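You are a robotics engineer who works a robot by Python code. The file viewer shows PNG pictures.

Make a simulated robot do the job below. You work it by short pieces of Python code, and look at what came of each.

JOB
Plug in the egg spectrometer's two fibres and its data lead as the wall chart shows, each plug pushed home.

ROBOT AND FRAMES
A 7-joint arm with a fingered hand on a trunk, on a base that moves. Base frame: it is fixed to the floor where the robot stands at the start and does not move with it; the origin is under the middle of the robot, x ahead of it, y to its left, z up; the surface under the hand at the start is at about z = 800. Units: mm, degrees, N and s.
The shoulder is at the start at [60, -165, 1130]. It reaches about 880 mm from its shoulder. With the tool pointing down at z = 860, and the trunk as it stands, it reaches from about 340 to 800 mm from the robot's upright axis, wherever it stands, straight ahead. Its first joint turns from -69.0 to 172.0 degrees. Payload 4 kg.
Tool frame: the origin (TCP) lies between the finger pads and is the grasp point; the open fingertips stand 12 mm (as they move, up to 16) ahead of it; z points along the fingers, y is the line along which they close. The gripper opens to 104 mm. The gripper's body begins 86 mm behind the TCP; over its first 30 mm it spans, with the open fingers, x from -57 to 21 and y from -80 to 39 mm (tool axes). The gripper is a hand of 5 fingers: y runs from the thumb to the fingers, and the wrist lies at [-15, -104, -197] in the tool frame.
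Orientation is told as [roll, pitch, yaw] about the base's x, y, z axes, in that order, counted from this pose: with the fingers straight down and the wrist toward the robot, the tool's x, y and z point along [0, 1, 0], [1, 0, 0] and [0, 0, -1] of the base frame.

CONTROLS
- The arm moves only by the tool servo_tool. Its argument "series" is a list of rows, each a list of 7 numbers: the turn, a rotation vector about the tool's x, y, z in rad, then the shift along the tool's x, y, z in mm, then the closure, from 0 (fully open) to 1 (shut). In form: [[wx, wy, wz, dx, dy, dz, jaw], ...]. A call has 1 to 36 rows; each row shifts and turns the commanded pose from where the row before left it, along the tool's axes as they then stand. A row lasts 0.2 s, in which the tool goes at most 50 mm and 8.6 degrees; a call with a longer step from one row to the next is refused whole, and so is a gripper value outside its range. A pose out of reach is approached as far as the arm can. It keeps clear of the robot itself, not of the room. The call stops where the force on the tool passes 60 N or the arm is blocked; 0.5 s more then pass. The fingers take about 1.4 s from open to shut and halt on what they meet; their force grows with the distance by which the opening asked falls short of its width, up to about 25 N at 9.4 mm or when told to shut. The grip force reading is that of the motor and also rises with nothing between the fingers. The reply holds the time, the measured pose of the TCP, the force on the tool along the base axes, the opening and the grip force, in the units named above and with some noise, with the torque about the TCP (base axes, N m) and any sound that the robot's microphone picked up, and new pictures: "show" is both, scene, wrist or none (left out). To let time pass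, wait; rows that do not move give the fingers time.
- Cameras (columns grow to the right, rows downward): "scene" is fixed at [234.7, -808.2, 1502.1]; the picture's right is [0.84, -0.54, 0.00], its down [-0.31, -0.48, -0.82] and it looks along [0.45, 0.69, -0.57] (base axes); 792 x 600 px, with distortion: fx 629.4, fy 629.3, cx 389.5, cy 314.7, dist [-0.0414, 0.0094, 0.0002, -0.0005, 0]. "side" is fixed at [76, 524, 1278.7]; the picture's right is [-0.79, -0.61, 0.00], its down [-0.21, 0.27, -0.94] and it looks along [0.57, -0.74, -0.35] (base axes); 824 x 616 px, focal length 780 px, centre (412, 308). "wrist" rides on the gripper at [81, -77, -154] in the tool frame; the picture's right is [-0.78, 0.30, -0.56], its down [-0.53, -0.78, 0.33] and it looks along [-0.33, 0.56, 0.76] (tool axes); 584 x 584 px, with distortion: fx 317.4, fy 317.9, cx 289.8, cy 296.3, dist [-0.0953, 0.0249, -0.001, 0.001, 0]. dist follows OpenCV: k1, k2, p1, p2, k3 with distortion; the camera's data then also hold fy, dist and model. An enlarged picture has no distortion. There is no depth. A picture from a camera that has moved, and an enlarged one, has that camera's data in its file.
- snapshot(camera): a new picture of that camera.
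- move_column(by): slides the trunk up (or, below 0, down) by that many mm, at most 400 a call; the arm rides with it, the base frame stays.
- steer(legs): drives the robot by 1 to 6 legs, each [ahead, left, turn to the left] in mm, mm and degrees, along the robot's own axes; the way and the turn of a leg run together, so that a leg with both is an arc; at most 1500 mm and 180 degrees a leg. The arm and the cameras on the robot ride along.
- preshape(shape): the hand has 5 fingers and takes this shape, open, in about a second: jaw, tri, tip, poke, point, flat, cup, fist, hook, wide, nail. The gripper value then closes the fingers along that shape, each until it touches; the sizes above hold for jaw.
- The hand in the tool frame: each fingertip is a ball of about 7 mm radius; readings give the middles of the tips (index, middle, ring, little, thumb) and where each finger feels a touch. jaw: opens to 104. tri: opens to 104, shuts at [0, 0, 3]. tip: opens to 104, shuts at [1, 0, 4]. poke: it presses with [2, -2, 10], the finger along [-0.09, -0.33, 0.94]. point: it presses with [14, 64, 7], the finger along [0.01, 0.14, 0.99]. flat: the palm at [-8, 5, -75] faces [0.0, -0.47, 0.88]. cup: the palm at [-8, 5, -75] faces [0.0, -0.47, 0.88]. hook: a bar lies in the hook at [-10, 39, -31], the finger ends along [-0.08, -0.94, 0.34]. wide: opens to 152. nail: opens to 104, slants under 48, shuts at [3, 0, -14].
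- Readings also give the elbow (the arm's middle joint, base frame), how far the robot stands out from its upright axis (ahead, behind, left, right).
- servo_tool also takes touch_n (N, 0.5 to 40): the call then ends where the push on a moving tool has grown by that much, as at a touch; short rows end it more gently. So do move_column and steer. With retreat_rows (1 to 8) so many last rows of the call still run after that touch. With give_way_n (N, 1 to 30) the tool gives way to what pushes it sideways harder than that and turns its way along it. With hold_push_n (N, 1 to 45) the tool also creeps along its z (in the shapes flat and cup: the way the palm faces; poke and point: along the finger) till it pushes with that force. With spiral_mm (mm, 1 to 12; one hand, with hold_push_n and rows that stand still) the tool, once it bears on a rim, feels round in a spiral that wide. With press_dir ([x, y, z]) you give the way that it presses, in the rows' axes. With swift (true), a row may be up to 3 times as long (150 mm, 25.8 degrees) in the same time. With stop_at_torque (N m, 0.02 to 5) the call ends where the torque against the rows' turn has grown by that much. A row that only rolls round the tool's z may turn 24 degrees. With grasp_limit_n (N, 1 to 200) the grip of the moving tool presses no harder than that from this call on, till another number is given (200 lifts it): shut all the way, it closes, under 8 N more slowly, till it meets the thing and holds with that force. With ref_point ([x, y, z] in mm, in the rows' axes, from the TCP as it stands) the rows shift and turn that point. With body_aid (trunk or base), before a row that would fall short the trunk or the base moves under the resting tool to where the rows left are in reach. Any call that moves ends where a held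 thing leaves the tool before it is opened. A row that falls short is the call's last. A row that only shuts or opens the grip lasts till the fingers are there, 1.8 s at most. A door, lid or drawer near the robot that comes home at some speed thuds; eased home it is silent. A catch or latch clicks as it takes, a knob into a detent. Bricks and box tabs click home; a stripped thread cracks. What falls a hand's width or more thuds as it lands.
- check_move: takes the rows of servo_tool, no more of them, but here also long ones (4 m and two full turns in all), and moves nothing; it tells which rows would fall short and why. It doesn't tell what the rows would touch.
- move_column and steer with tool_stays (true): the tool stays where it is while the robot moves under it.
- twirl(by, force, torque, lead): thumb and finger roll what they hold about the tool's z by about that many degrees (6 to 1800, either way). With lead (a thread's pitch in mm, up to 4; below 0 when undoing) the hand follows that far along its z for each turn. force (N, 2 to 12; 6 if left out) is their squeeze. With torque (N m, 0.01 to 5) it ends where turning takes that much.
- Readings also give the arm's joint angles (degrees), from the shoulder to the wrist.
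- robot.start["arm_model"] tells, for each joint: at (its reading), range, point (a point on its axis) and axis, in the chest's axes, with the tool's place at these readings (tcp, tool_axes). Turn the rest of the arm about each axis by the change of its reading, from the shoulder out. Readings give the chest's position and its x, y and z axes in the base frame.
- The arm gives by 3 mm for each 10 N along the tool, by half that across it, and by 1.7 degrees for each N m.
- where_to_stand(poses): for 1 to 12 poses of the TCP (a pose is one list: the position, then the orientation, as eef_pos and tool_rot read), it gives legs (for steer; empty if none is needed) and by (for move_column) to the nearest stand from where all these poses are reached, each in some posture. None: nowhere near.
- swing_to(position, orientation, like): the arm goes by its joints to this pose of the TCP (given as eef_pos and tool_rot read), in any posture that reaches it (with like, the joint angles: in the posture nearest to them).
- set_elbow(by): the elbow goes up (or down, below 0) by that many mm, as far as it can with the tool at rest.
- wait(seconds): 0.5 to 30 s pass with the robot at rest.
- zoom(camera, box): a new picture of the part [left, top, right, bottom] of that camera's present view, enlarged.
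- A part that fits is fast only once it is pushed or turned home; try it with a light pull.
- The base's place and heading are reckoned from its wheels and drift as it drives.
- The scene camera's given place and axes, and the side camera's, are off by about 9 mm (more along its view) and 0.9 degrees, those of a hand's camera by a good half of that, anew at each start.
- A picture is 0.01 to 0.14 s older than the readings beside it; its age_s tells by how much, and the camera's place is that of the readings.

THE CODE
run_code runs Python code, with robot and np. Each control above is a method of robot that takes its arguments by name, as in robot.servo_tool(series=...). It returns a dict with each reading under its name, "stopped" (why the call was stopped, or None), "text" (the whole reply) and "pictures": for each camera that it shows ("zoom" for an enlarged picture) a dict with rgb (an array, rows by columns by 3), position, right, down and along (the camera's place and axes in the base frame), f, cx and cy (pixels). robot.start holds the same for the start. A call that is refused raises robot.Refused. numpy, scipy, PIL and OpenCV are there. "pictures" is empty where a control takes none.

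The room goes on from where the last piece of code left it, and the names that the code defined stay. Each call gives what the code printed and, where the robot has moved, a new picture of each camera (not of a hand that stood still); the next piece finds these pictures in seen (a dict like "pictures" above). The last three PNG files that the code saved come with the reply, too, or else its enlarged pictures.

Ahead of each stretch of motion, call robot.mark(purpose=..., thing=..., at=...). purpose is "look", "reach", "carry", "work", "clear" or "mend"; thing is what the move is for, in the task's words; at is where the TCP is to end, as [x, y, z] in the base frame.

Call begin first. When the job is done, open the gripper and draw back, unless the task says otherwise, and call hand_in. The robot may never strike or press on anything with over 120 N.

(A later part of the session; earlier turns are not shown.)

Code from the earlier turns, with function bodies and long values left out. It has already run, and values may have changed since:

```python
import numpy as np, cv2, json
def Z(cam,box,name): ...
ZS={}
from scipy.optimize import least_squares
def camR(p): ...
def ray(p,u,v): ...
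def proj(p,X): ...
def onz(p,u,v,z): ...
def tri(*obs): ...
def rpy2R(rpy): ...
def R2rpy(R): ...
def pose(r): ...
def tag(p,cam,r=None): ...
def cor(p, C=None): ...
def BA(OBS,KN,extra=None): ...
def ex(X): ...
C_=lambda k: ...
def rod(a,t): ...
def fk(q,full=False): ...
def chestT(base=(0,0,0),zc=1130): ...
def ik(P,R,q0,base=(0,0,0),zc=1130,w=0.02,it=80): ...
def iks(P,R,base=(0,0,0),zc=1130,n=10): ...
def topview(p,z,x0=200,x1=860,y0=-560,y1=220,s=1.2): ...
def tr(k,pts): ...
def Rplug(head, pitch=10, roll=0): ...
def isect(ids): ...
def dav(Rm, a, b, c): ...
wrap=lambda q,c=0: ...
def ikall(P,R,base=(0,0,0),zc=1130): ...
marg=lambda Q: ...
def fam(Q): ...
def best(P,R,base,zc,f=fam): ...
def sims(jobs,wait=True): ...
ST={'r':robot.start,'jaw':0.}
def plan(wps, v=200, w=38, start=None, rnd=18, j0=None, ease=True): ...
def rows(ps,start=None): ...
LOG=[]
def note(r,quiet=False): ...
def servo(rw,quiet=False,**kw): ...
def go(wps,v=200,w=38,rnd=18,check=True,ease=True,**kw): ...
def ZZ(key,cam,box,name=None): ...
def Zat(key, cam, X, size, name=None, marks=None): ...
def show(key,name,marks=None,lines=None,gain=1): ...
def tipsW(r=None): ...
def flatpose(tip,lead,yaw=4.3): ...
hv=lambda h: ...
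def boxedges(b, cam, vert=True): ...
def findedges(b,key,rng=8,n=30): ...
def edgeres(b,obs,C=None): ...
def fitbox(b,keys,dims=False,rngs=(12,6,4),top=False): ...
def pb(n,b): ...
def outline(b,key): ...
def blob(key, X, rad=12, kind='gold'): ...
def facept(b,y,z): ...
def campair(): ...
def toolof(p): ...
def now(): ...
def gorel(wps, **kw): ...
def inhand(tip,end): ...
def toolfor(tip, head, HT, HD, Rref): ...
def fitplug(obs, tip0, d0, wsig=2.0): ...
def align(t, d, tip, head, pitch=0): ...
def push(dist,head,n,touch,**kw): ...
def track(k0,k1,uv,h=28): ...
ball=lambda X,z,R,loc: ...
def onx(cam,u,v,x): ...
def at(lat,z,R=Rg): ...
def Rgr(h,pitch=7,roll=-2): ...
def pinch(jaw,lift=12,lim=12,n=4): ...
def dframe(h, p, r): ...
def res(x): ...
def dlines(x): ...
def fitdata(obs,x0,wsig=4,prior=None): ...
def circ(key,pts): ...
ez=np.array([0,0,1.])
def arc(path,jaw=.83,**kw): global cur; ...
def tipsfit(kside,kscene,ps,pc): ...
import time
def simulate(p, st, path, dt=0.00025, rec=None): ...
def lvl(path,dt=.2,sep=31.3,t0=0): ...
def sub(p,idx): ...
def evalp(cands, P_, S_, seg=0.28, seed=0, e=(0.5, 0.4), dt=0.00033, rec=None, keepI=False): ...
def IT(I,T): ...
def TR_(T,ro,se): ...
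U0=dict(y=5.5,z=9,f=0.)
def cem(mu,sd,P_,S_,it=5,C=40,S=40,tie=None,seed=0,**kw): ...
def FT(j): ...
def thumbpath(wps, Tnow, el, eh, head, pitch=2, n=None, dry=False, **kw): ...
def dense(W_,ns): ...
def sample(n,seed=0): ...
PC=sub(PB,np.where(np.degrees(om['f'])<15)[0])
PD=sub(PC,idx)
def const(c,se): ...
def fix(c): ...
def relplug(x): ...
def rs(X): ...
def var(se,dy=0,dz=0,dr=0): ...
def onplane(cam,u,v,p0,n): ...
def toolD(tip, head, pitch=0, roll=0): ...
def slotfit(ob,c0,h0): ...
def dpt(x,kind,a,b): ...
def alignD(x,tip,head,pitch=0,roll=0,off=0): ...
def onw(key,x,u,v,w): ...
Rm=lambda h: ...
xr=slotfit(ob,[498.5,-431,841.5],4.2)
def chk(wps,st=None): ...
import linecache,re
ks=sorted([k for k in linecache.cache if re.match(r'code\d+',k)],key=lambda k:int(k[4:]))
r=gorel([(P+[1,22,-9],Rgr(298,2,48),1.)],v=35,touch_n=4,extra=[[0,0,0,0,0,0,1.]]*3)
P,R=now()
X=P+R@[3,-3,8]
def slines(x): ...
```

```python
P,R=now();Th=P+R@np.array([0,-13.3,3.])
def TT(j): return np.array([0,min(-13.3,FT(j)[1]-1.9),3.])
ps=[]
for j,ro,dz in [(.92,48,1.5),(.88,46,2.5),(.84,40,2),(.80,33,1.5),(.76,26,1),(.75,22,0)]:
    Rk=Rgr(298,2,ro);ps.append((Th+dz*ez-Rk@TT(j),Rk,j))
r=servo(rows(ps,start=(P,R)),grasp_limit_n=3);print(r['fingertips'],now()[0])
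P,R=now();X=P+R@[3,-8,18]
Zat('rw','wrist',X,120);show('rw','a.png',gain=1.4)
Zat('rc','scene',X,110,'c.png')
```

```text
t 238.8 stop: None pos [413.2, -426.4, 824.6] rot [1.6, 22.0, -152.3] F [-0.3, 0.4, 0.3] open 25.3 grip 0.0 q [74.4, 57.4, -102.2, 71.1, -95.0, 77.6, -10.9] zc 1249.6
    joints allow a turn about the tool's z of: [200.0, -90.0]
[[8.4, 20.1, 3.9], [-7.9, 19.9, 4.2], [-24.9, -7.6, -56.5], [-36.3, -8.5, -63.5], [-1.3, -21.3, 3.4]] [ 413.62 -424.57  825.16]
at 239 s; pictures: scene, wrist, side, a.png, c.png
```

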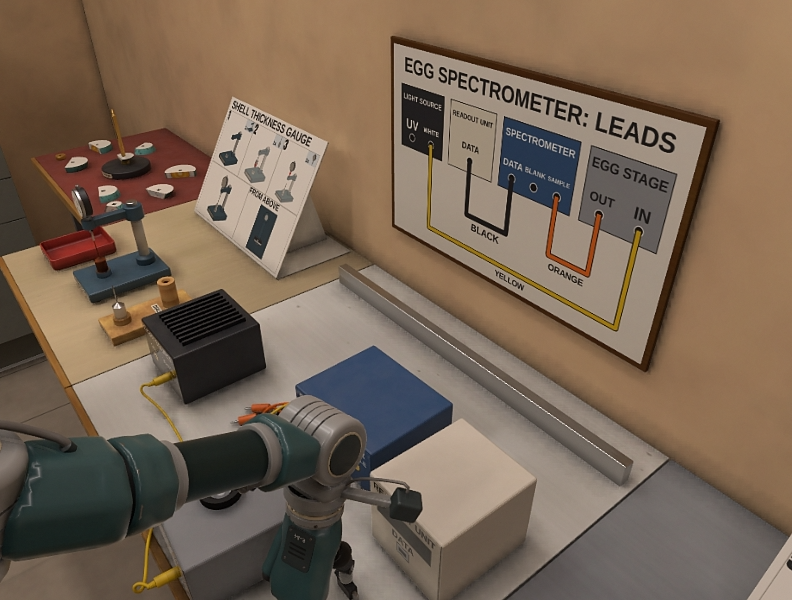

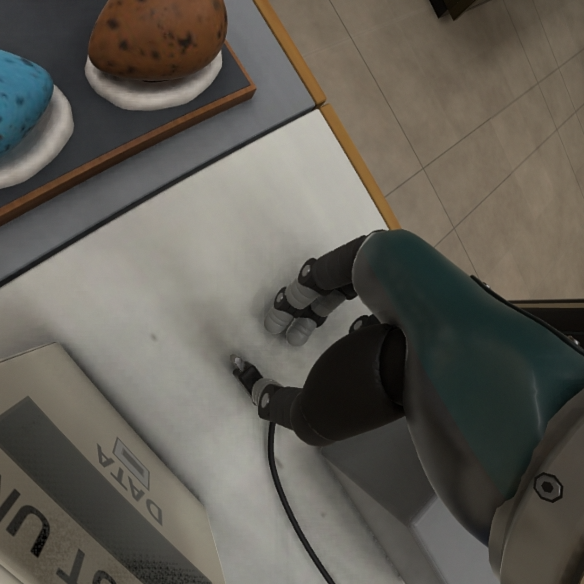

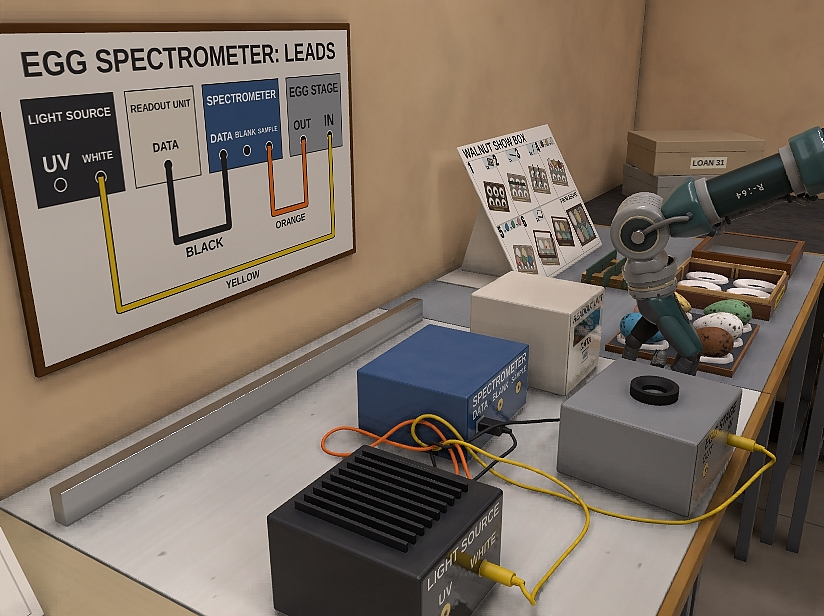

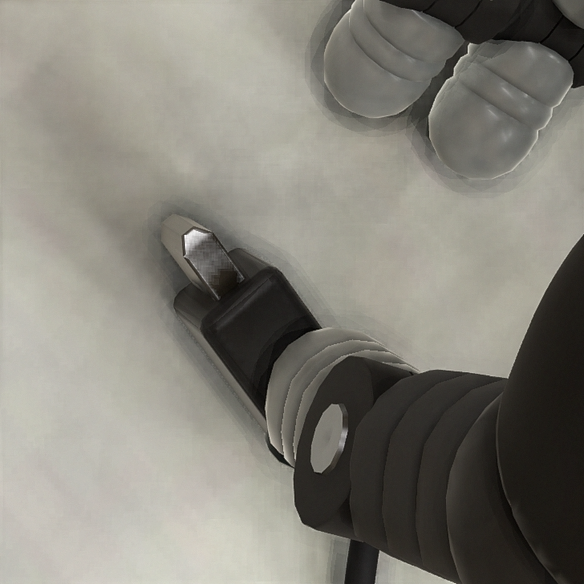

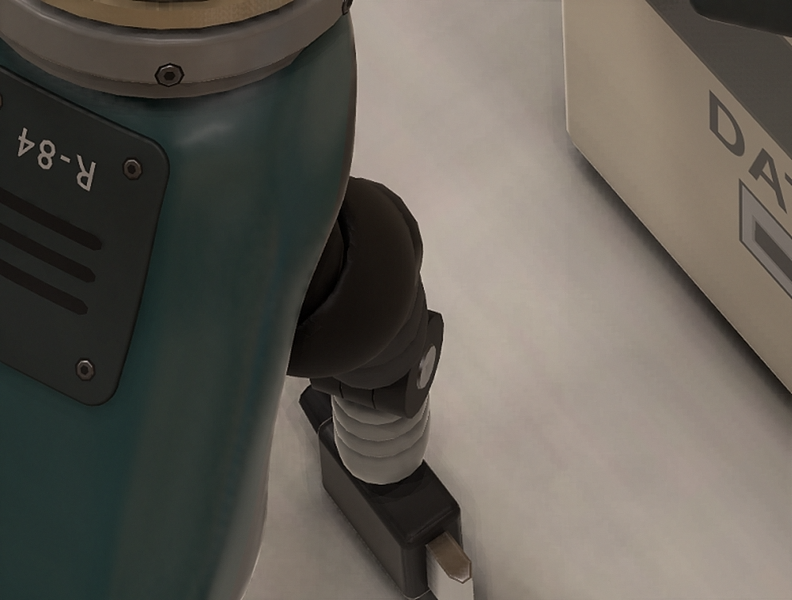

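```python
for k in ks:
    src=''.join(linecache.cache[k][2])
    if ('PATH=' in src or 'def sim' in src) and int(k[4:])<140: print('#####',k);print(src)
Zat('rw','wrist',now()[0]+now()[1]@[8,-14,20],80);show('rw','a.png',gain=1.8)
Zat('rw2','wrist',xr[:3],90);show('rw2','b.png',lines=slines(xr),gain=1.3)
ZZ('rc','scene',[315,555,375,600]);show('rc','c.png',gain=1.5)
```

```text
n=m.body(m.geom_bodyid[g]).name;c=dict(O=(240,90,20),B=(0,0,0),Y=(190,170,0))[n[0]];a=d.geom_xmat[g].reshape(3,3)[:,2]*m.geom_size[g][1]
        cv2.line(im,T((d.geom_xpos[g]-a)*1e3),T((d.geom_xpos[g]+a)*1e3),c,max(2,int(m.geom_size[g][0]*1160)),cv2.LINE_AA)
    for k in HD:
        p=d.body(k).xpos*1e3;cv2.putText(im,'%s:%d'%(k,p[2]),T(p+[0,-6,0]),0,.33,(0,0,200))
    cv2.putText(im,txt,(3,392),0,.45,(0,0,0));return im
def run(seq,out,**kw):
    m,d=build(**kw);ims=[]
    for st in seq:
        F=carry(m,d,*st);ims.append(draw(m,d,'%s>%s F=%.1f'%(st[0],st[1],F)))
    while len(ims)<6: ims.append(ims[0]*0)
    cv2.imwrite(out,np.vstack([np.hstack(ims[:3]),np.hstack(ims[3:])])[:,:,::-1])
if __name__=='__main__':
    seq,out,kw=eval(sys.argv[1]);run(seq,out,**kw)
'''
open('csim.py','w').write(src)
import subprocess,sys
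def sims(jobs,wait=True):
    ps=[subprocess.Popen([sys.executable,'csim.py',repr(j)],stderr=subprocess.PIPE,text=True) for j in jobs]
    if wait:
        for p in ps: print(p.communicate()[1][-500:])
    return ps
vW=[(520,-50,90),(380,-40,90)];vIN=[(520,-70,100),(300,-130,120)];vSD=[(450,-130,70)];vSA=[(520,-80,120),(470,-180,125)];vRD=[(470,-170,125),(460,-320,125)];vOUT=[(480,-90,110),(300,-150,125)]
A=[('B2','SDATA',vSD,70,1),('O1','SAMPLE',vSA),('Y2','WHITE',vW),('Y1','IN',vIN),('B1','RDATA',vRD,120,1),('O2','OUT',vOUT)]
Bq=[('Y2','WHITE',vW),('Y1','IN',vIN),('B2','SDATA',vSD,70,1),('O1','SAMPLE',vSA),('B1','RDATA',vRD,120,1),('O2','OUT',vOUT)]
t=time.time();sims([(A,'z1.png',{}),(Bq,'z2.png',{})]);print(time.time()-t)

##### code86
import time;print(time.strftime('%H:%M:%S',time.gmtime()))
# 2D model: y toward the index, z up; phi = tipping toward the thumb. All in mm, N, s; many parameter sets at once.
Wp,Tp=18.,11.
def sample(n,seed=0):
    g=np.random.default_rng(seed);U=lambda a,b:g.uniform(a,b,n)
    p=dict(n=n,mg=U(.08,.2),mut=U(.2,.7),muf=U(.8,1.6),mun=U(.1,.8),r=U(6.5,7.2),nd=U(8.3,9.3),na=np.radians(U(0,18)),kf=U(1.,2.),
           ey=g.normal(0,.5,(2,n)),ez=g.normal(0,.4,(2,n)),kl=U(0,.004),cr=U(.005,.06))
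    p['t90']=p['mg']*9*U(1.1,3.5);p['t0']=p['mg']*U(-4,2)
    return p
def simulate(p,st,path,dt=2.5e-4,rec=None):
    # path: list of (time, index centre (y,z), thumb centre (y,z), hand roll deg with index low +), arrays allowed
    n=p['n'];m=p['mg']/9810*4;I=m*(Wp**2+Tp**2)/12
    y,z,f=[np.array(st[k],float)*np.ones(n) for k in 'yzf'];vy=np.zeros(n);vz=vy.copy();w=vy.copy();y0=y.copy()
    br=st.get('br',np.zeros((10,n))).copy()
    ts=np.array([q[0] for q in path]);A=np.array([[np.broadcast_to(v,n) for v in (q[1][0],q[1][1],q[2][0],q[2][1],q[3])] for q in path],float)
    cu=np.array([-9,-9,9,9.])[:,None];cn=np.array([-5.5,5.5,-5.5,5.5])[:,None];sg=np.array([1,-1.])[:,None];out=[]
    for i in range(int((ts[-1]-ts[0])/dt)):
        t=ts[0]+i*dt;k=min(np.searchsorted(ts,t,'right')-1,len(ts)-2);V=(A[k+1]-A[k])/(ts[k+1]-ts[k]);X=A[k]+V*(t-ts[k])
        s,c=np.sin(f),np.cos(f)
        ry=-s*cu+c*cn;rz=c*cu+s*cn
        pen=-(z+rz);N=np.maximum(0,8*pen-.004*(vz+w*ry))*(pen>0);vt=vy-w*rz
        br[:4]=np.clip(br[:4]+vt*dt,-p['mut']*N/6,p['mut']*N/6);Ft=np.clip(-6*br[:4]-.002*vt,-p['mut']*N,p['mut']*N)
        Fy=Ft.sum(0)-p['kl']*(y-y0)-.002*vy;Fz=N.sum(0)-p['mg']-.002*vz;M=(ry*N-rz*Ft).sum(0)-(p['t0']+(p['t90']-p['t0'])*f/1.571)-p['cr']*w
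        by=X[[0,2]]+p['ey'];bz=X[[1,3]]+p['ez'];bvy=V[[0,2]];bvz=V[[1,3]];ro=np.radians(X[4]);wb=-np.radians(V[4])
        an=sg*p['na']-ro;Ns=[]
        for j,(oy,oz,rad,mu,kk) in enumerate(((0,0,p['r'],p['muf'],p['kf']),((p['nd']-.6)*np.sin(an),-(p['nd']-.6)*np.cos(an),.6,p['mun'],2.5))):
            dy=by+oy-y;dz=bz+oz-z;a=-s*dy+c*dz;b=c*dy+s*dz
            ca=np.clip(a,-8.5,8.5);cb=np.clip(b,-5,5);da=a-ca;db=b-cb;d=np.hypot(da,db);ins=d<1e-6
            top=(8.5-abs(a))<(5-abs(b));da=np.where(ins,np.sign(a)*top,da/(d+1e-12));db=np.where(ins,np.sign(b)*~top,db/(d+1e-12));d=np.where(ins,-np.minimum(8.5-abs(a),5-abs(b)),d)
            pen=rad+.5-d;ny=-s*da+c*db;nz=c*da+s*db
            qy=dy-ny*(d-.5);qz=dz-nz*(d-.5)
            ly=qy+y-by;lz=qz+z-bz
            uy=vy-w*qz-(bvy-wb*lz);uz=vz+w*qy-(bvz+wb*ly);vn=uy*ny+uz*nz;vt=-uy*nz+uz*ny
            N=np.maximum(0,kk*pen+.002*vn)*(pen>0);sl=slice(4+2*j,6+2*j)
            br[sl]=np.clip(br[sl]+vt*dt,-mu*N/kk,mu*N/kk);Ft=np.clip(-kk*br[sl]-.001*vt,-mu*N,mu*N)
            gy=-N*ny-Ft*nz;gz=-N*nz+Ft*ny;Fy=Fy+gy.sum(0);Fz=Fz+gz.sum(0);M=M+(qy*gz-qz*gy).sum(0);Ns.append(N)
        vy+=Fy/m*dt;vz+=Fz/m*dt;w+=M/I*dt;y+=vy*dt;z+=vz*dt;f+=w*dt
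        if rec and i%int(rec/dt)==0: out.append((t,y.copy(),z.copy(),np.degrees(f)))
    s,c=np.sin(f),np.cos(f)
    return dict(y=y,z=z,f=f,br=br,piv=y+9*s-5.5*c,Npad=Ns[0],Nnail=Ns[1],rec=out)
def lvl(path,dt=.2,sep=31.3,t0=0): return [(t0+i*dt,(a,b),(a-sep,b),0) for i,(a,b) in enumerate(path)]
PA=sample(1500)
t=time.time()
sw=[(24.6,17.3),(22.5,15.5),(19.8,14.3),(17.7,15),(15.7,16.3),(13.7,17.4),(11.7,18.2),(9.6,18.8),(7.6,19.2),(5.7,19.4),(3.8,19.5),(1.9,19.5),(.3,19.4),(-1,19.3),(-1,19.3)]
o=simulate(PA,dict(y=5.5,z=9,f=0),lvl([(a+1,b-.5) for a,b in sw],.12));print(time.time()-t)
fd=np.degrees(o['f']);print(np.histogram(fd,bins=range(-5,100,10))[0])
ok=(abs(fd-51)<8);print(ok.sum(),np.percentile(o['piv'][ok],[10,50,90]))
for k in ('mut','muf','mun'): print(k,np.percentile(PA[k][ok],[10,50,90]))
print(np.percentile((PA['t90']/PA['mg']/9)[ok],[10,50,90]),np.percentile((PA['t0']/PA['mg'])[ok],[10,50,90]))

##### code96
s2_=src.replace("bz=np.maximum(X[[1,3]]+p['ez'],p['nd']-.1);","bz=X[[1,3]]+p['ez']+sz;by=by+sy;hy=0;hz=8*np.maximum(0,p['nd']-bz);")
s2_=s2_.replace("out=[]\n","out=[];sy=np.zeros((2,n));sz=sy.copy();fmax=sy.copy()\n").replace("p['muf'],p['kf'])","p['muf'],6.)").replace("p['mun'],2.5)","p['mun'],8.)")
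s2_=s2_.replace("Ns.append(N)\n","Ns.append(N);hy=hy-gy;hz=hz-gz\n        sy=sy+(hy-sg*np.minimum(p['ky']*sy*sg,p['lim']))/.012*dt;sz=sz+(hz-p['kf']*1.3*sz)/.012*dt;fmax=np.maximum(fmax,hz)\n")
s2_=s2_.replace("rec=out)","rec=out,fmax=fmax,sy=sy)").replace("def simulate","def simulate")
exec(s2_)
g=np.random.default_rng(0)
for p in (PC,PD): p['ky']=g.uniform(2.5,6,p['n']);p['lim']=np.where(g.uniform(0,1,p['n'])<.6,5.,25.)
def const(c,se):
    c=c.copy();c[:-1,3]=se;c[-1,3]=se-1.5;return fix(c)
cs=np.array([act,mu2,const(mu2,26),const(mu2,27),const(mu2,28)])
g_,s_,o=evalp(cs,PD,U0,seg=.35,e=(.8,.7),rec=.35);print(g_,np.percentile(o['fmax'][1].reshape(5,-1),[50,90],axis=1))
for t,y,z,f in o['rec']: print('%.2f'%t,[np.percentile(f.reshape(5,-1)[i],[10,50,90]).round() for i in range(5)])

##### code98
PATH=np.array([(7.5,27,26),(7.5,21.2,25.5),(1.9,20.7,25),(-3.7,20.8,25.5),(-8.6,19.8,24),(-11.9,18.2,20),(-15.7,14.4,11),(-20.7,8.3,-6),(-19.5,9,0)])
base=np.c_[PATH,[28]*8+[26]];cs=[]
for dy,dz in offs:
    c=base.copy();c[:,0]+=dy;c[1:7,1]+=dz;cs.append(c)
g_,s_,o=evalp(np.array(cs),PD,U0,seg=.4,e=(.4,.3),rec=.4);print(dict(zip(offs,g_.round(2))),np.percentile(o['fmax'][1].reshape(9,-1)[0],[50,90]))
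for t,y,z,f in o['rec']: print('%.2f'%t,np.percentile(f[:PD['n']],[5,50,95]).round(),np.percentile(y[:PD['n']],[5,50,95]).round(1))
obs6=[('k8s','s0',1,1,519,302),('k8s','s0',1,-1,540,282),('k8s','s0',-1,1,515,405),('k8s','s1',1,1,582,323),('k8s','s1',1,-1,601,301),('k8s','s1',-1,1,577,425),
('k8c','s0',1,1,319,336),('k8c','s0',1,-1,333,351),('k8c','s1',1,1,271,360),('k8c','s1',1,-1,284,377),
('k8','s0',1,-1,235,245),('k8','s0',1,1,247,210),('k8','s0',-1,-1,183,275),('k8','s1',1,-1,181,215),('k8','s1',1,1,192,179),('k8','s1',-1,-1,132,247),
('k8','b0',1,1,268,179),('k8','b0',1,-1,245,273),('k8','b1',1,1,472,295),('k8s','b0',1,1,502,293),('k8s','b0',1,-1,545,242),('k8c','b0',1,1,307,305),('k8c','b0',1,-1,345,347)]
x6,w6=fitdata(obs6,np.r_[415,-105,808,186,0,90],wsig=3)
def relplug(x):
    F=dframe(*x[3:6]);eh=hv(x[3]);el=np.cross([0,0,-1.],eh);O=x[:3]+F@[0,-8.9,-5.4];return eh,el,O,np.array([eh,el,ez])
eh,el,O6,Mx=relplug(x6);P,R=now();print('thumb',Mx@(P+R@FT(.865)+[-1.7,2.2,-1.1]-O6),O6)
at 239 s; pictures: a.png, b.png, c.png
```

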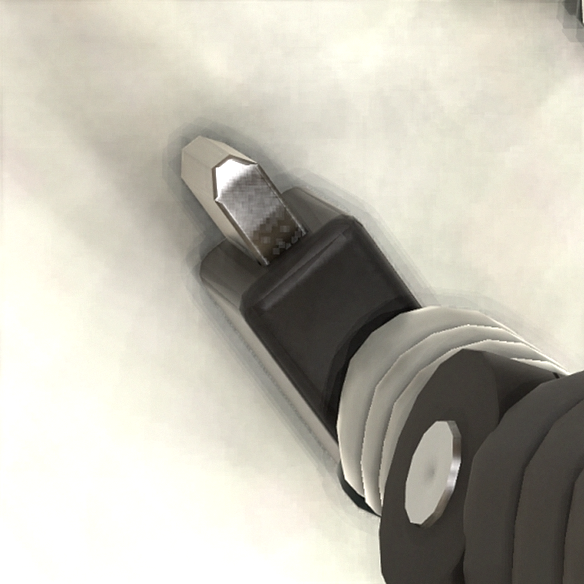

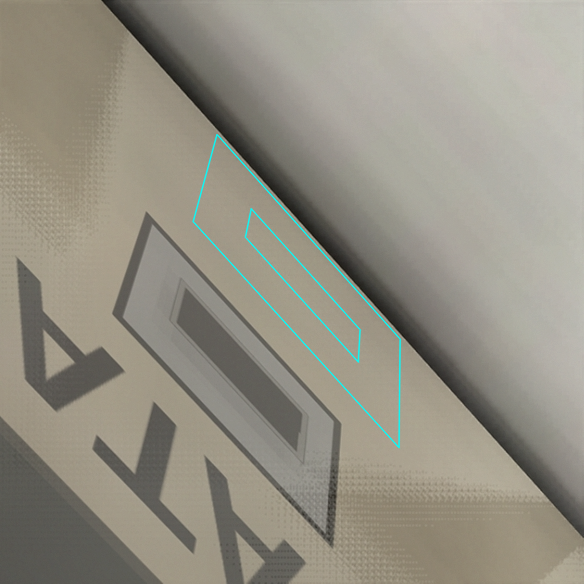

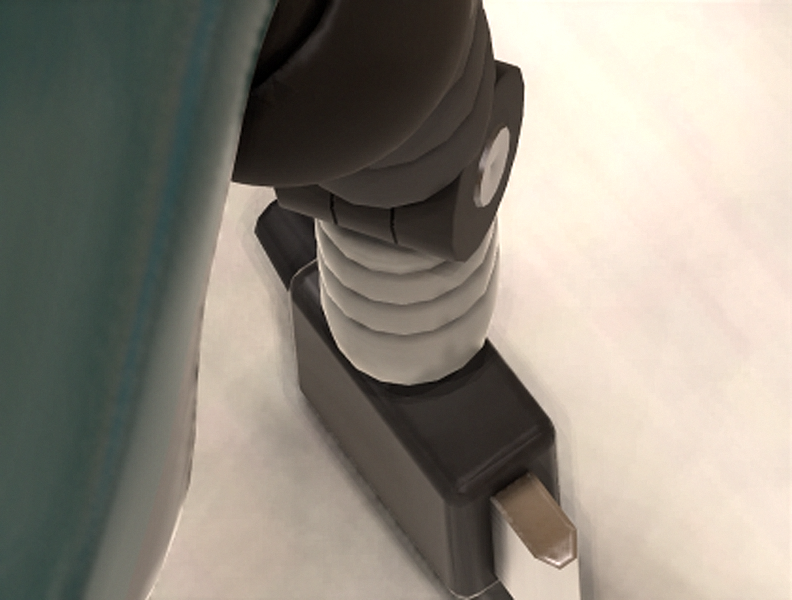

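```python
o7=[('rc','b0',1,1,447,500),('rc','b0',1,-1,558,424),('rc','b1',1,1,288,272),('rc','b1',-1,1,300,392),('rc','s0',1,1,494,497),('rc','s0',1,-1,531,473),('rc','s1',1,1,538,554),('rc','s1',1,-1,576,531),('rc','sr',0,0,262,217),
('rw','b0',1,1,353,211),('rw','b0',1,-1,238,308),('rw','b0',-1,-1,197,261),('rw','b0',-1,1,297,183),('rw','s0',1,1,306,232),('rw','s0',1,-1,264,266),('rw','s1',1,1,256,165),('rw','s1',1,-1,215,198)]
x7,sh=fitdata(o7,[430,-435,808,272,0,90],wsig=8,prior=lambda x:np.array([(x[2]-808.1)/.7]))
P,R=now();print(P,'in tool',R.T@(x7[:3]+sh-P))
eh,el_,O,M=relplug(x7);tp=np.array(ST['r']['fingertips']);TW=P+tp@R.T
print('tips rel (a,y,z), wrist',((TW[[0,1,4]]-sh-O)@M.T).round(1))
print('tips rel, no shift',((TW[[0,1,4]]-O)@M.T).round(1))
show('rc','c.png',marks=np.r_[TW[[4]]-sh,TW[[4]]],lines=dlines(x7),gain=1.5)
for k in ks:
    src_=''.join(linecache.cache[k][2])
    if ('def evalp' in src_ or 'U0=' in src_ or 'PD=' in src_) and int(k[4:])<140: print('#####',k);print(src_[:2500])
```

```text
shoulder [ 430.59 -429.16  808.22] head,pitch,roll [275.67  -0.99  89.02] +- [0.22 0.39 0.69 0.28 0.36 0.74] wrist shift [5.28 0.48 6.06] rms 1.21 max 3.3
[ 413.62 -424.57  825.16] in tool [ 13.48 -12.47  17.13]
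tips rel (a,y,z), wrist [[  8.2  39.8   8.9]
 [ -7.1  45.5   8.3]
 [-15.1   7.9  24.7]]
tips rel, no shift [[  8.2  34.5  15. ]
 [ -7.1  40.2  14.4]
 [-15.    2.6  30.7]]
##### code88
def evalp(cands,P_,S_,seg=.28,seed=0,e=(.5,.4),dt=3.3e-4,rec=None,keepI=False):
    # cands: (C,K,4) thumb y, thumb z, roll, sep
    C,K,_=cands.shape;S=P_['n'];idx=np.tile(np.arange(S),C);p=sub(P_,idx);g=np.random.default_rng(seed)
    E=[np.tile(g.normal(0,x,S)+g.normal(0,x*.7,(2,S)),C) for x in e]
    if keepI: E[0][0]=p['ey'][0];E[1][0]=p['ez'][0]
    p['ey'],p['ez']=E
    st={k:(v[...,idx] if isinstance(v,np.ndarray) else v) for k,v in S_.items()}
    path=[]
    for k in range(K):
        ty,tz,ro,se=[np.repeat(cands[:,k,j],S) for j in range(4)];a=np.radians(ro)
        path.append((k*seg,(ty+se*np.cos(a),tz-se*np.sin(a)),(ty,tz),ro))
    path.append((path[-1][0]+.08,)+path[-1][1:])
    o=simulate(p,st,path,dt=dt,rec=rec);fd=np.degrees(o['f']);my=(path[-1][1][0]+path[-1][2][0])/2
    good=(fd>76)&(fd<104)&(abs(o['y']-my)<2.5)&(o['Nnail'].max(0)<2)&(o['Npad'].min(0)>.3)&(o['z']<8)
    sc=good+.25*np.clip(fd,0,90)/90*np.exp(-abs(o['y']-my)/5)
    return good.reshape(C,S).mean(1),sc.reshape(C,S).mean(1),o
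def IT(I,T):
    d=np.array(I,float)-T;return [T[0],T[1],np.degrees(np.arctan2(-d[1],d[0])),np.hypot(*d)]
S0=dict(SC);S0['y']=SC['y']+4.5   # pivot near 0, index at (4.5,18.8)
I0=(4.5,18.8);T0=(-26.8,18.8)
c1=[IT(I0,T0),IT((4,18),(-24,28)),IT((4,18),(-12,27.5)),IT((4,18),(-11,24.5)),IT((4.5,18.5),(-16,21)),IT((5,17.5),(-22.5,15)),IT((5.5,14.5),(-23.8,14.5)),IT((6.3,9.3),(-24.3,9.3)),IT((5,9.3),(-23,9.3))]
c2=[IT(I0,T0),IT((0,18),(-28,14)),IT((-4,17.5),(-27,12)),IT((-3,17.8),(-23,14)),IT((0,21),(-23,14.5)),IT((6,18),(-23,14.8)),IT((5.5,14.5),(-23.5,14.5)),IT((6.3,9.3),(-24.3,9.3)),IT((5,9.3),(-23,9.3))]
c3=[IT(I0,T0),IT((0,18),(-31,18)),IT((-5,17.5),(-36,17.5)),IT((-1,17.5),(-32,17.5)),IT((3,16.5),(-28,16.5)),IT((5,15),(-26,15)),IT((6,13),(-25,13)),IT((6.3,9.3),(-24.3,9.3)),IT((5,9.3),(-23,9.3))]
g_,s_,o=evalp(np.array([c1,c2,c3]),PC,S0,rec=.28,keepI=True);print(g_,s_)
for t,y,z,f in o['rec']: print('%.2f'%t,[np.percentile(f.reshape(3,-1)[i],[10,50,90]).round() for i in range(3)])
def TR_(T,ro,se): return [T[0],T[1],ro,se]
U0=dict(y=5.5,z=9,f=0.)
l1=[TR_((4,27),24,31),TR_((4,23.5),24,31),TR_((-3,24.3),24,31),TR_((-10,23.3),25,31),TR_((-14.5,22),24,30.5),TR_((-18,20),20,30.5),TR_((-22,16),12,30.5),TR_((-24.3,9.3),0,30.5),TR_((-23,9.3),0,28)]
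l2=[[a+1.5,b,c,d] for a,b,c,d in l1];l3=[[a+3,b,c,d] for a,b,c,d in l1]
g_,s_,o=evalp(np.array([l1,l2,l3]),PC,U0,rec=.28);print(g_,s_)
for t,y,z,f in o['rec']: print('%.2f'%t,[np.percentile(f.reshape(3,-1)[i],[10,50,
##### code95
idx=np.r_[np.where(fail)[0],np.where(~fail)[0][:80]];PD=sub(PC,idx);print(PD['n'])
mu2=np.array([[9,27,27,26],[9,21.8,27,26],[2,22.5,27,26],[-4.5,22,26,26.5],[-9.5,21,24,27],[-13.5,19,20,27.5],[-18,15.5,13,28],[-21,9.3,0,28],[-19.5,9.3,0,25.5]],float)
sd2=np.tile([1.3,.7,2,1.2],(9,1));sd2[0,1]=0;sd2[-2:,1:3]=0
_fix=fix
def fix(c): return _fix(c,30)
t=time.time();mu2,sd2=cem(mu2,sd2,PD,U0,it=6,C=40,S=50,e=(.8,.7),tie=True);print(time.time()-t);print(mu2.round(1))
at 239 s; pictures: c.png
```

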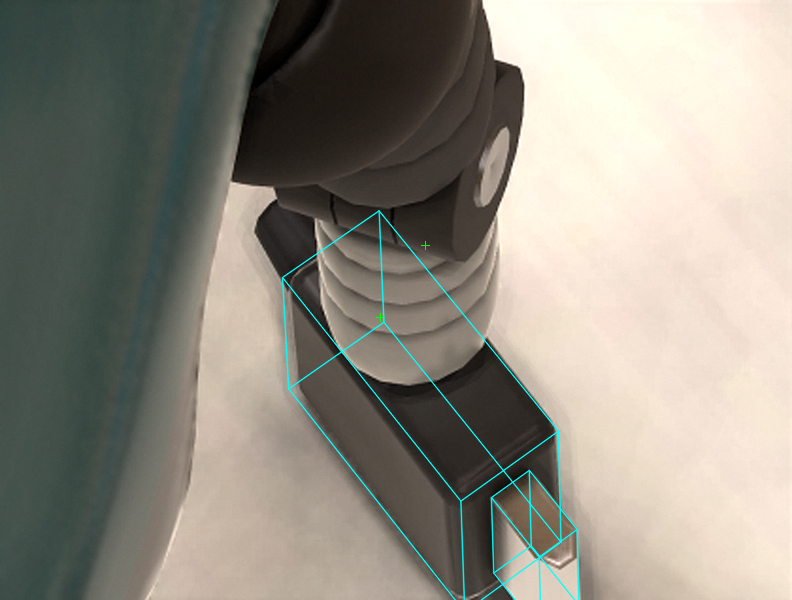

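```python
P,R=now();Pc=P-np.array([3.5,0,5])
Zat('hs','side',Pc+R@[0,-20,-90],200)
L=[np.array([Pc+R@[0,y_,z_] for z_ in (0,-200)]) for y_ in range(-120,61,20)]+[np.array([Pc+R@[0,y_,z_] for y_ in (-120,60)]) for z_ in range(0,-201,-20)]
show('hs','a.png',lines=L,marks=[Pc,Pc+R@[0,-21.3,3.4],Pc+R@[-15,-104,-197]],gain=1.4)
import inspect;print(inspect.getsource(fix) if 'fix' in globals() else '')
print(PD['n'],PC['n'],U0)
print({k:np.percentile(PD[k],[10,50,90]).round(3) for k in ('mut','muf','mun','t90','t0','mg')})
```

```text
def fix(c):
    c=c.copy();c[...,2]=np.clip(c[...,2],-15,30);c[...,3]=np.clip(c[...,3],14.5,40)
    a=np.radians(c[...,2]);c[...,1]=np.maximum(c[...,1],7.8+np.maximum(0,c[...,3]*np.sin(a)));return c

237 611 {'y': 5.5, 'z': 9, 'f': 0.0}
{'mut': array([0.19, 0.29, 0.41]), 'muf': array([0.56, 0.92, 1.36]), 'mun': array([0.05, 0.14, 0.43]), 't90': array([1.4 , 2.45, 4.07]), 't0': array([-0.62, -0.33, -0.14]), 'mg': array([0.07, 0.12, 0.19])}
at 239 s; pictures: a.png
```

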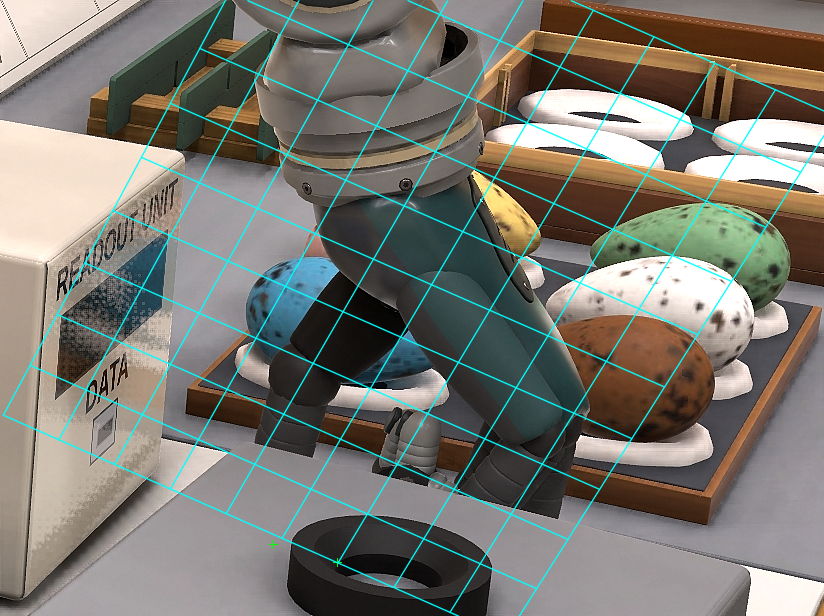

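```python
hd=[(8.3,26.5,26),(7.8,20.5,25.5),(2,20,25),(-3.4,20.1,25.5),(-8.5,19.5,27)]
V={'proven':hd+[(-11.7,16.7,19),(-14.4,13.2,10),(-21,7.8,-6),(-19.5,8.5,0)],
'r5':hd+[(-11.7,16.7,19),(-14.4,13.2,10),(-19.5,9.8,4),(-10,8.5,0)],
'r5b':hd+[(-11.7,16.7,19),(-14.4,13.2,10),(-16,9.5,3),(-10,8.5,0)],
'r5c':hd+[(-11.7,16.7,19),(-13,13.2,10),(-12,8.5,0),(-8,8.2,-2)],
'r8':hd+[(-11.7,16.7,19),(-15,13.2,10),(-20,11,7),(-10,8.5,0)]}
offs_=[(0,0),(-2,0),(2,0),(0,-1.5),(0,1.5)]
cs=[]
for k,v in V.items():
    for dy,dz in offs_:
        c=np.c_[np.array(v,float),[28]*8+[26]];c[:,0]+=dy;c[1:7,1]+=dz;cs.append(c)
PE=sub(PD,np.arange(0,237,2))
t=time.time();g_,s_,o=evalp(np.array(cs),PE,U0,seg=.4,e=(.4,.3),rec=.4);print(time.time()-t)
for k,gg in zip(V,g_.reshape(len(V),-1)): print(k,gg.round(2))
n=PE['n']
for j,k in enumerate(V):
    print(k,[tuple(np.percentile(f[j*5*n:j*5*n+n],[10,50,90]).round()) for t,y,z,f in o['rec']][2:],np.percentile(o['fmax'][1][j*5*n:j*5*n+n],[50,90]))
```

```text
32.05671501159668
proven [0.97 0.97 0.91 0.97 0.99]
r5 [0.96 0.96 0.87 0.97 0.97]
r5b [0.96 0.95 0.8  0.96 0.96]
r5c [0.94 0.95 0.74 0.96 0.88]
r8 [0.96 0.94 0.9  0.97 0.93]
proven [(np.float64(11.0), np.float64(16.0), np.float64(18.0)), (np.float64(25.0), np.float64(32.0), np.float64(33.0)), (np.float64(42.0), np.float64(50.0), np.float64(68.0)), (np.float64(61.0), np.float64(68.0), np.float64(78.0)), (np.float64(74.0), np.float64(80.0), np.float64(88.0)), (np.float64(88.0), np.float64(91.0), np.float64(92.0)), (np.float64(87.0), np.float64(89.0), np.float64(90.0))] [8.11 9.84]
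r5 [(np.float64(11.0), np.float64(16.0), np.float64(18.0)), (np.float64(25.0), np.float64(32.0), np.float64(33.0)), (np.float64(42.0), np.float64(50.0), np.float64(68.0)), (np.float64(61.0), np.float64(68.0), np.float64(78.0)), (np.float64(74.0), np.float64(80.0), np.float64(88.0)), (np.float64(85.0), np.float64(89.0), np.float64(90.0)), (np.float64(87.0), np.float64(90.0), np.float64(91.0))] [8.11 9.84]
r5b [(np.float64(11.0), np.float64(16.0), np.float64(18.0)), (np.float64(25.0), np.float64(32.0), np.float64(33.0)), (np.float64(42.0), np.float64(50.0), np.float64(68.0)), (np.float64(61.0), np.float64(68.0), np.float64(78.0)), (np.float64(74.0), np.float64(80.0), np.float64(88.0)), (np.float64(85.0), np.float64(89.0), np.float64(90.0)), (np.float64(87.0), np.float64(90.0), np.float64(90.0))] [8.11 9.84]
r5c [(np.float64(11.0), np.float64(16.0), np.float64(18.0)), (np.float64(25.0), np.float64(32.0), np.float64(33.0)), (np.float64(42.0), np.float64(50.0), np.float64(68.0)), (np.float64(61.0), np.float64(68.0), np.float64(78.0)), (np.float64(74.0), np.float64(80.0), np.float64(87.0)), (np.float64(87.0), np.float64(90.0), np.float64(92.0)), (np.float64(88.0), np.float64(90.0), np.float64(92.0))] [ 8.19 10.59]
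r8 [(np.float64(11.0), np.float64(16.0), np.float64(18.0)), (np.float64(25.0), np.float64(32.0), np.float64(33.0)), (np.float64(42.0), np.float64(50.0), np.float64(68.0)), (np.float64(61.0), np.float64(68.0), np.float64(78.0)), (np.float64(74.0), np.float64(80.0), np.float64(88.0)), (np.float64(82.0), np.float64(87.0), np.float64(90.0)), (np.float64(87.0), np.float64(90.0), np.float64(91.0))] [8.11 9.84]
at 239 s; pictures: none, as the robot has not moved
```

```python
for i in (63,64,65,66,67,83,85): print(i,LOG[i]['opening'],LOG[i]['fingertips'][0],LOG[i]['fingertips'][1],LOG[i]['fingertips'][4])
hb=275.7;eh=hv(hb);el=np.cross(-ez,eh)
def tpath(wps,Tnow,pitch=2):
    P,R=now();T_=P+R@TT(ST['jaw']);ps=[]
    for y_,z_,ro,j,a_,h_ in wps:
        Rk=Rgr(h_,pitch,ro-1);ps.append((T_+(y_-Tnow[0])*el+(z_-Tnow[1])*ez+(a_-Tnow[2])*eh-Rk@TT(j),Rk,j))
    return rows(ps,start=(P,R))
wp=dense([(5.4,26,23,.75,-15,298),(5.6,28.5,24,.78,-15.5,295),(7.6,29,26,.875,-21.5,279),(8,28,26,.875,-22,hb)],[1,3,1])
rw=tpath(wp,(5.4,26,-15));print(robot.check_move(series=rw)['text'])
robot.mark(purpose='mend',thing='black data plug (sprang back on edge; thumb on top to roll it flat)',at=[414.,-409.,825.])
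r=servo(rw,grasp_limit_n=2.5);print(r['fingertips'])
Zat('sw','wrist',now()[0]+now()[1]@[10,-10,14],90);show('sw','a.png',gain=1.8)
ZZ('sc','scene',[310,540,390,600]);show('sc','c.png',gain=1.5)
```

```text
63 14.6 [0.0, 13.8, 3.6] [-8.9, -4.0, -47.2] [-1.4, -15.2, 3.0]
64 14.7 [0.0, 13.8, 3.6] [-8.9, -4.0, -47.2] [0.5, -14.8, 2.9]
65 15.3 [0.0, 13.8, 3.6] [-8.9, -4.0, -47.2] [0.5, -14.8, 2.9]
66 15.8 [0.9, 14.4, 3.7] [-8.5, -2.4, -51.8] [-0.4, -13.6, 1.2]
67 15.8 [1.2, 13.3, 4.0] [-8.5, -2.4, -51.8] [-0.9, -14.5, 3.4]
83 9.6 [9.2, 13.8, 4.5] [-8.6, 9.0, 4.0] [0.5, -15.1, 3.0]
85 10.3 [9.4, 12.9, 3.8] [-8.0, 7.8, 4.0] [-0.4, -15.7, 2.8]
every row is in reach
fingertips at the last pose, as now bent (base frame): [[397.0, -419.0, 816.0], [396.0, -402.0, 815.0], [394.0, -383.0, 882.0], [390.0, -372.0, 887.0], [433.0, -406.0, 834.0]]
t 240.3 stop: None pos [412.8, -408.0, 824.9] rot [2.1, 25.2, -174.3] F [-0.9, -0.1, 0.1] open 15.5 grip 2.6 q [74.5, 57.6, -101.8, 73.5, -90.9, 75.7, 12.2] zc 1249.9
    joints allow a turn about the tool's z of: [160.0, -100.0]
[[8.8, 13.0, 4.0], [-8.0, 14.2, 4.7], [-24.7, -6.9, -58.0], [-36.2, -8.0, -63.7], [0.4, -14.3, 3.5]]
at 240 s; pictures: scene, wrist, side, a.png, c.png
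```

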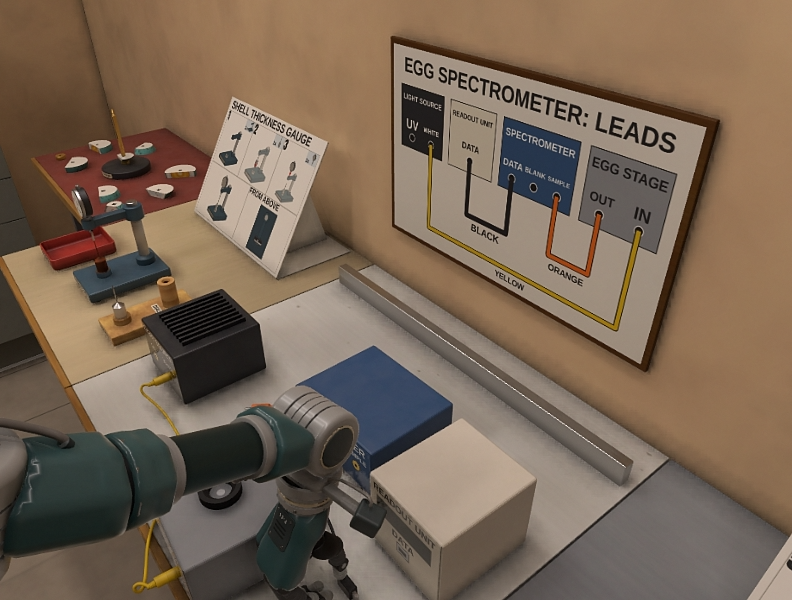

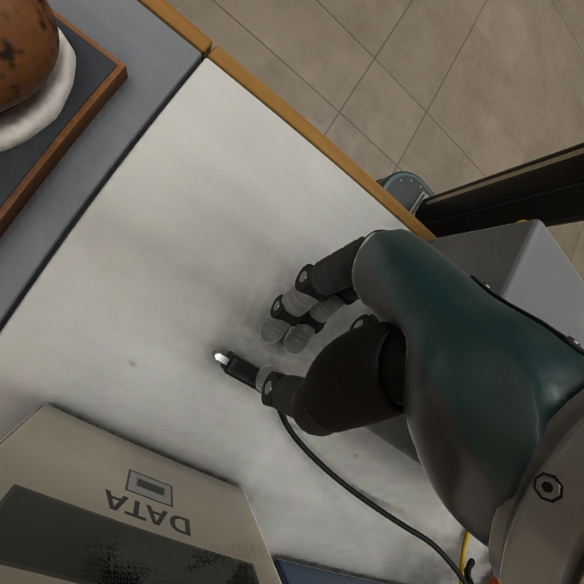

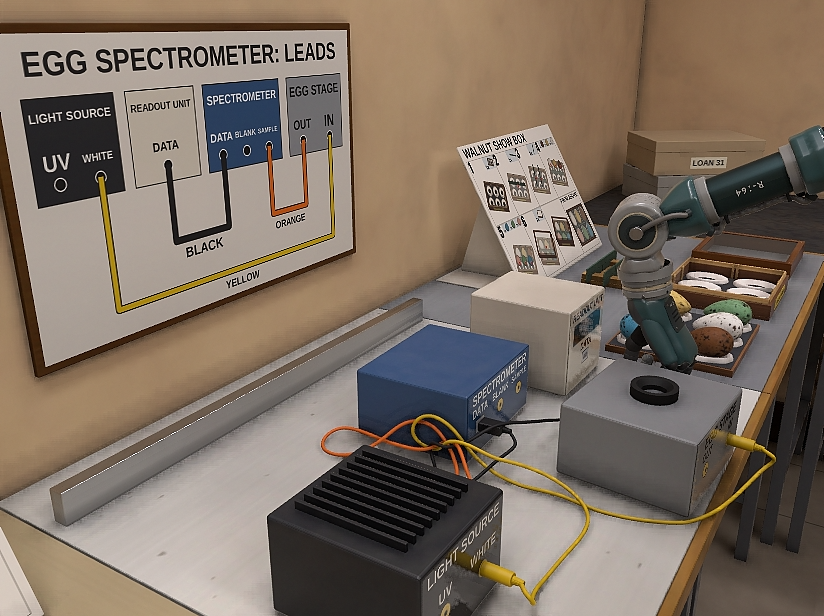

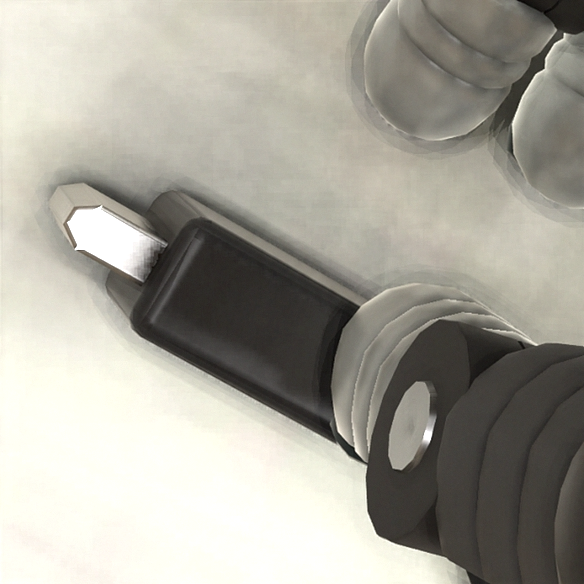

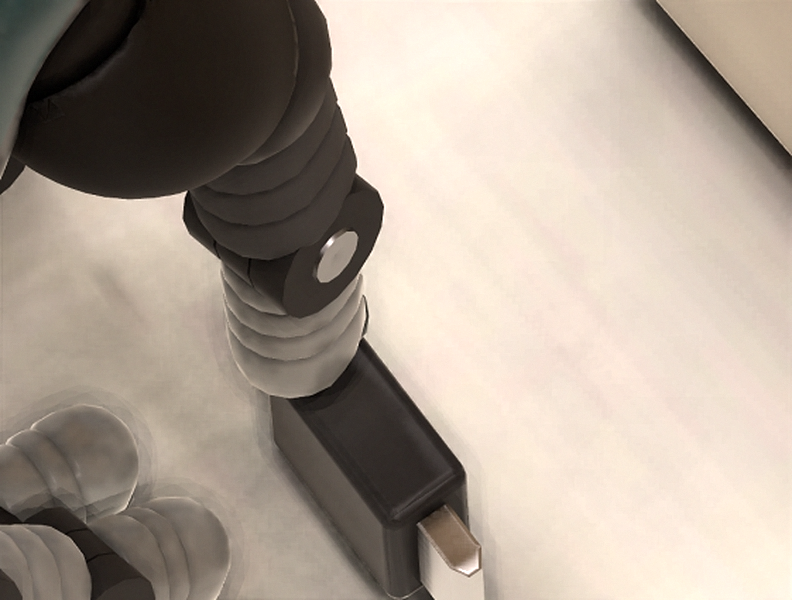

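```python
o8=[('sw','b0',1,1,197,215),('sw','b0',1,-1,127,327),('sw','b0',-1,1,162,187),('sw','b0',-1,-1,103,290),('sw','s0',1,1,167,243),('sw','s0',1,-1,143,283),('sw','s1',1,1,102,206),('sw','s1',1,-1,77,249),('sw','s1',-1,1,84,181),
('sc','b0',1,1,386,526),('sc','b0',1,-1,468,472),('sc','s0',1,1,418,523),('sc','s0',1,-1,447,504),('sc','s1',1,1,451,565),('sc','s1',1,-1,480,548),('sc','b1',-1,1,274,446)]
x8,sh=fitdata(o8,x7,wsig=8,prior=lambda x:np.array([(x[2]-808.1)/.7,x[4]/1,(x[5]-90)/1.5]))
P,R=toolof(ZS['sw']) if ZS['sw'].get('box') is None and False else now();print(P,'in tool',R.T@(x8[:3]+sh-P))
eh_,el_,O,M=relplug(x8);tp=np.array([[8.7,13.4,4.1],[-8.2,14,4.1],[0,-14.6,3.2]]);TW=P+tp@R.T
print('tips rel (a,y,z), wrist',((TW-sh-O)@M.T).round(1))
c=cor(ZS['sc'])
for H in (24,26,28,30):
    s=least_squares(lambda d:np.r_[(proj(c,TW+d)-[[178,548],[88,456],[293,332]]).ravel()/4,((TW[2]+d-O)[2]-H)*5],[0,0,0]);print(H,((TW+s.x-O)@M.T).round(1).tolist(),s.fun.round(1))
show('sc','c.png',marks=np.r_[TW-sh],lines=dlines(x8),gain=1.5)
```

```text
shoulder [ 430.63 -429.28  808.1 ] head,pitch,roll [274.4    0.14  89.99] +- [0.23 0.4  0.7  0.62 0.53 0.62] wrist shift [ 2.59 -0.99  5.35] rms 0.76 max 2.3
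[ 411.89 -408.29  827.12] in tool [ 23.15 -11.43  21.42]
tips rel (a,y,z), wrist [[-14.5  35.3  13.5]
 [-31.4  35.9  12.6]
 [-23.8  10.4  25.9]]
24 [[-16.5, 32.0, 11.5], [-33.4, 32.6, 10.7], [-25.8, 7.1, 24.0]] [-1.6  1.7  1.   0.6  0.7 -2.4 -0. ]
26 [[-15.4, 32.5, 13.5], [-32.3, 33.2, 12.7], [-24.6, 7.6, 26.0]] [-1.7  1.8  0.9  0.6  0.8 -2.5 -0. ]
28 [[-14.3, 33.1, 15.5], [-31.1, 33.7, 14.7], [-23.5, 8.2, 28.0]] [-1.7  1.9  0.8  0.6  0.9 -2.6 -0. ]
30 [[-13.2, 33.7, 17.5], [-30.0, 34.3, 16.7], [-22.4, 8.8, 30.0]] [-1.7  2.   0.8  0.6  0.9 -2.7 -0. ]
at 240 s; pictures: c.png
```

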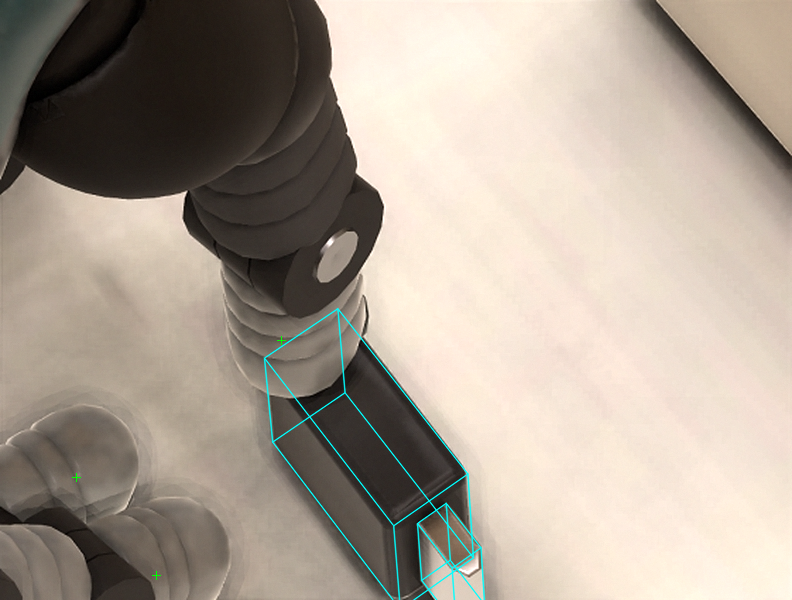

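```python
hb=275.;eh=hv(hb);el=np.cross(-ez,eh);J=.875;A_=-22.
LP=np.array([(8,27.5,26,J,-23.7,275.7),(8.1,25.5,26,J,A_,hb),(7.8,20.8,25.5,J,A_,hb)])
rw=tpath(dense(LP,[1,3]),(8,27.5,-23.7))
robot.mark(purpose='work',thing='black data plug (roll it flat)',at=[428.,-408.,817.])
r=servo(rw+[[0,0,0,0,0,0,J]]*3);print(r['fingertips'],now()[0],r['wrist_torque'])
Zat('sw','wrist',now()[0]+now()[1]@[10,-10,14],90);show('sw','a.png',gain=1.8)
ZZ('sc','scene',[310,540,390,600]);show('sc','c.png',gain=1.5)
```

```text
t 242.3 stop: None pos [412.8, -410.3, 822.3] rot [2.2, 24.7, -174.9] F [-1.4, -0.4, 5.2] open 12.2 grip 0.1 q [74.0, 56.7, -101.7, 71.3, -90.3, 75.9, 11.3] zc 1249.6
    mean force: [-0.67, 0.0, 3.35] | touch: [-, -, -, -, [-4.5, -15.3, 11.0]] | joints allow a turn about the tool's z of: [360.0, -100.0]
[[9.0, 14.1, 4.0], [-9.0, 14.2, 4.3], [-25.4, -7.0, -56.6], [-36.4, -8.1, -62.2], [0.4, -14.3, 3.5]] [ 413.78 -410.23  823.06] [0.04, -0.08, -0.01]
at 242 s; pictures: scene, wrist, side, a.png, c.png
```

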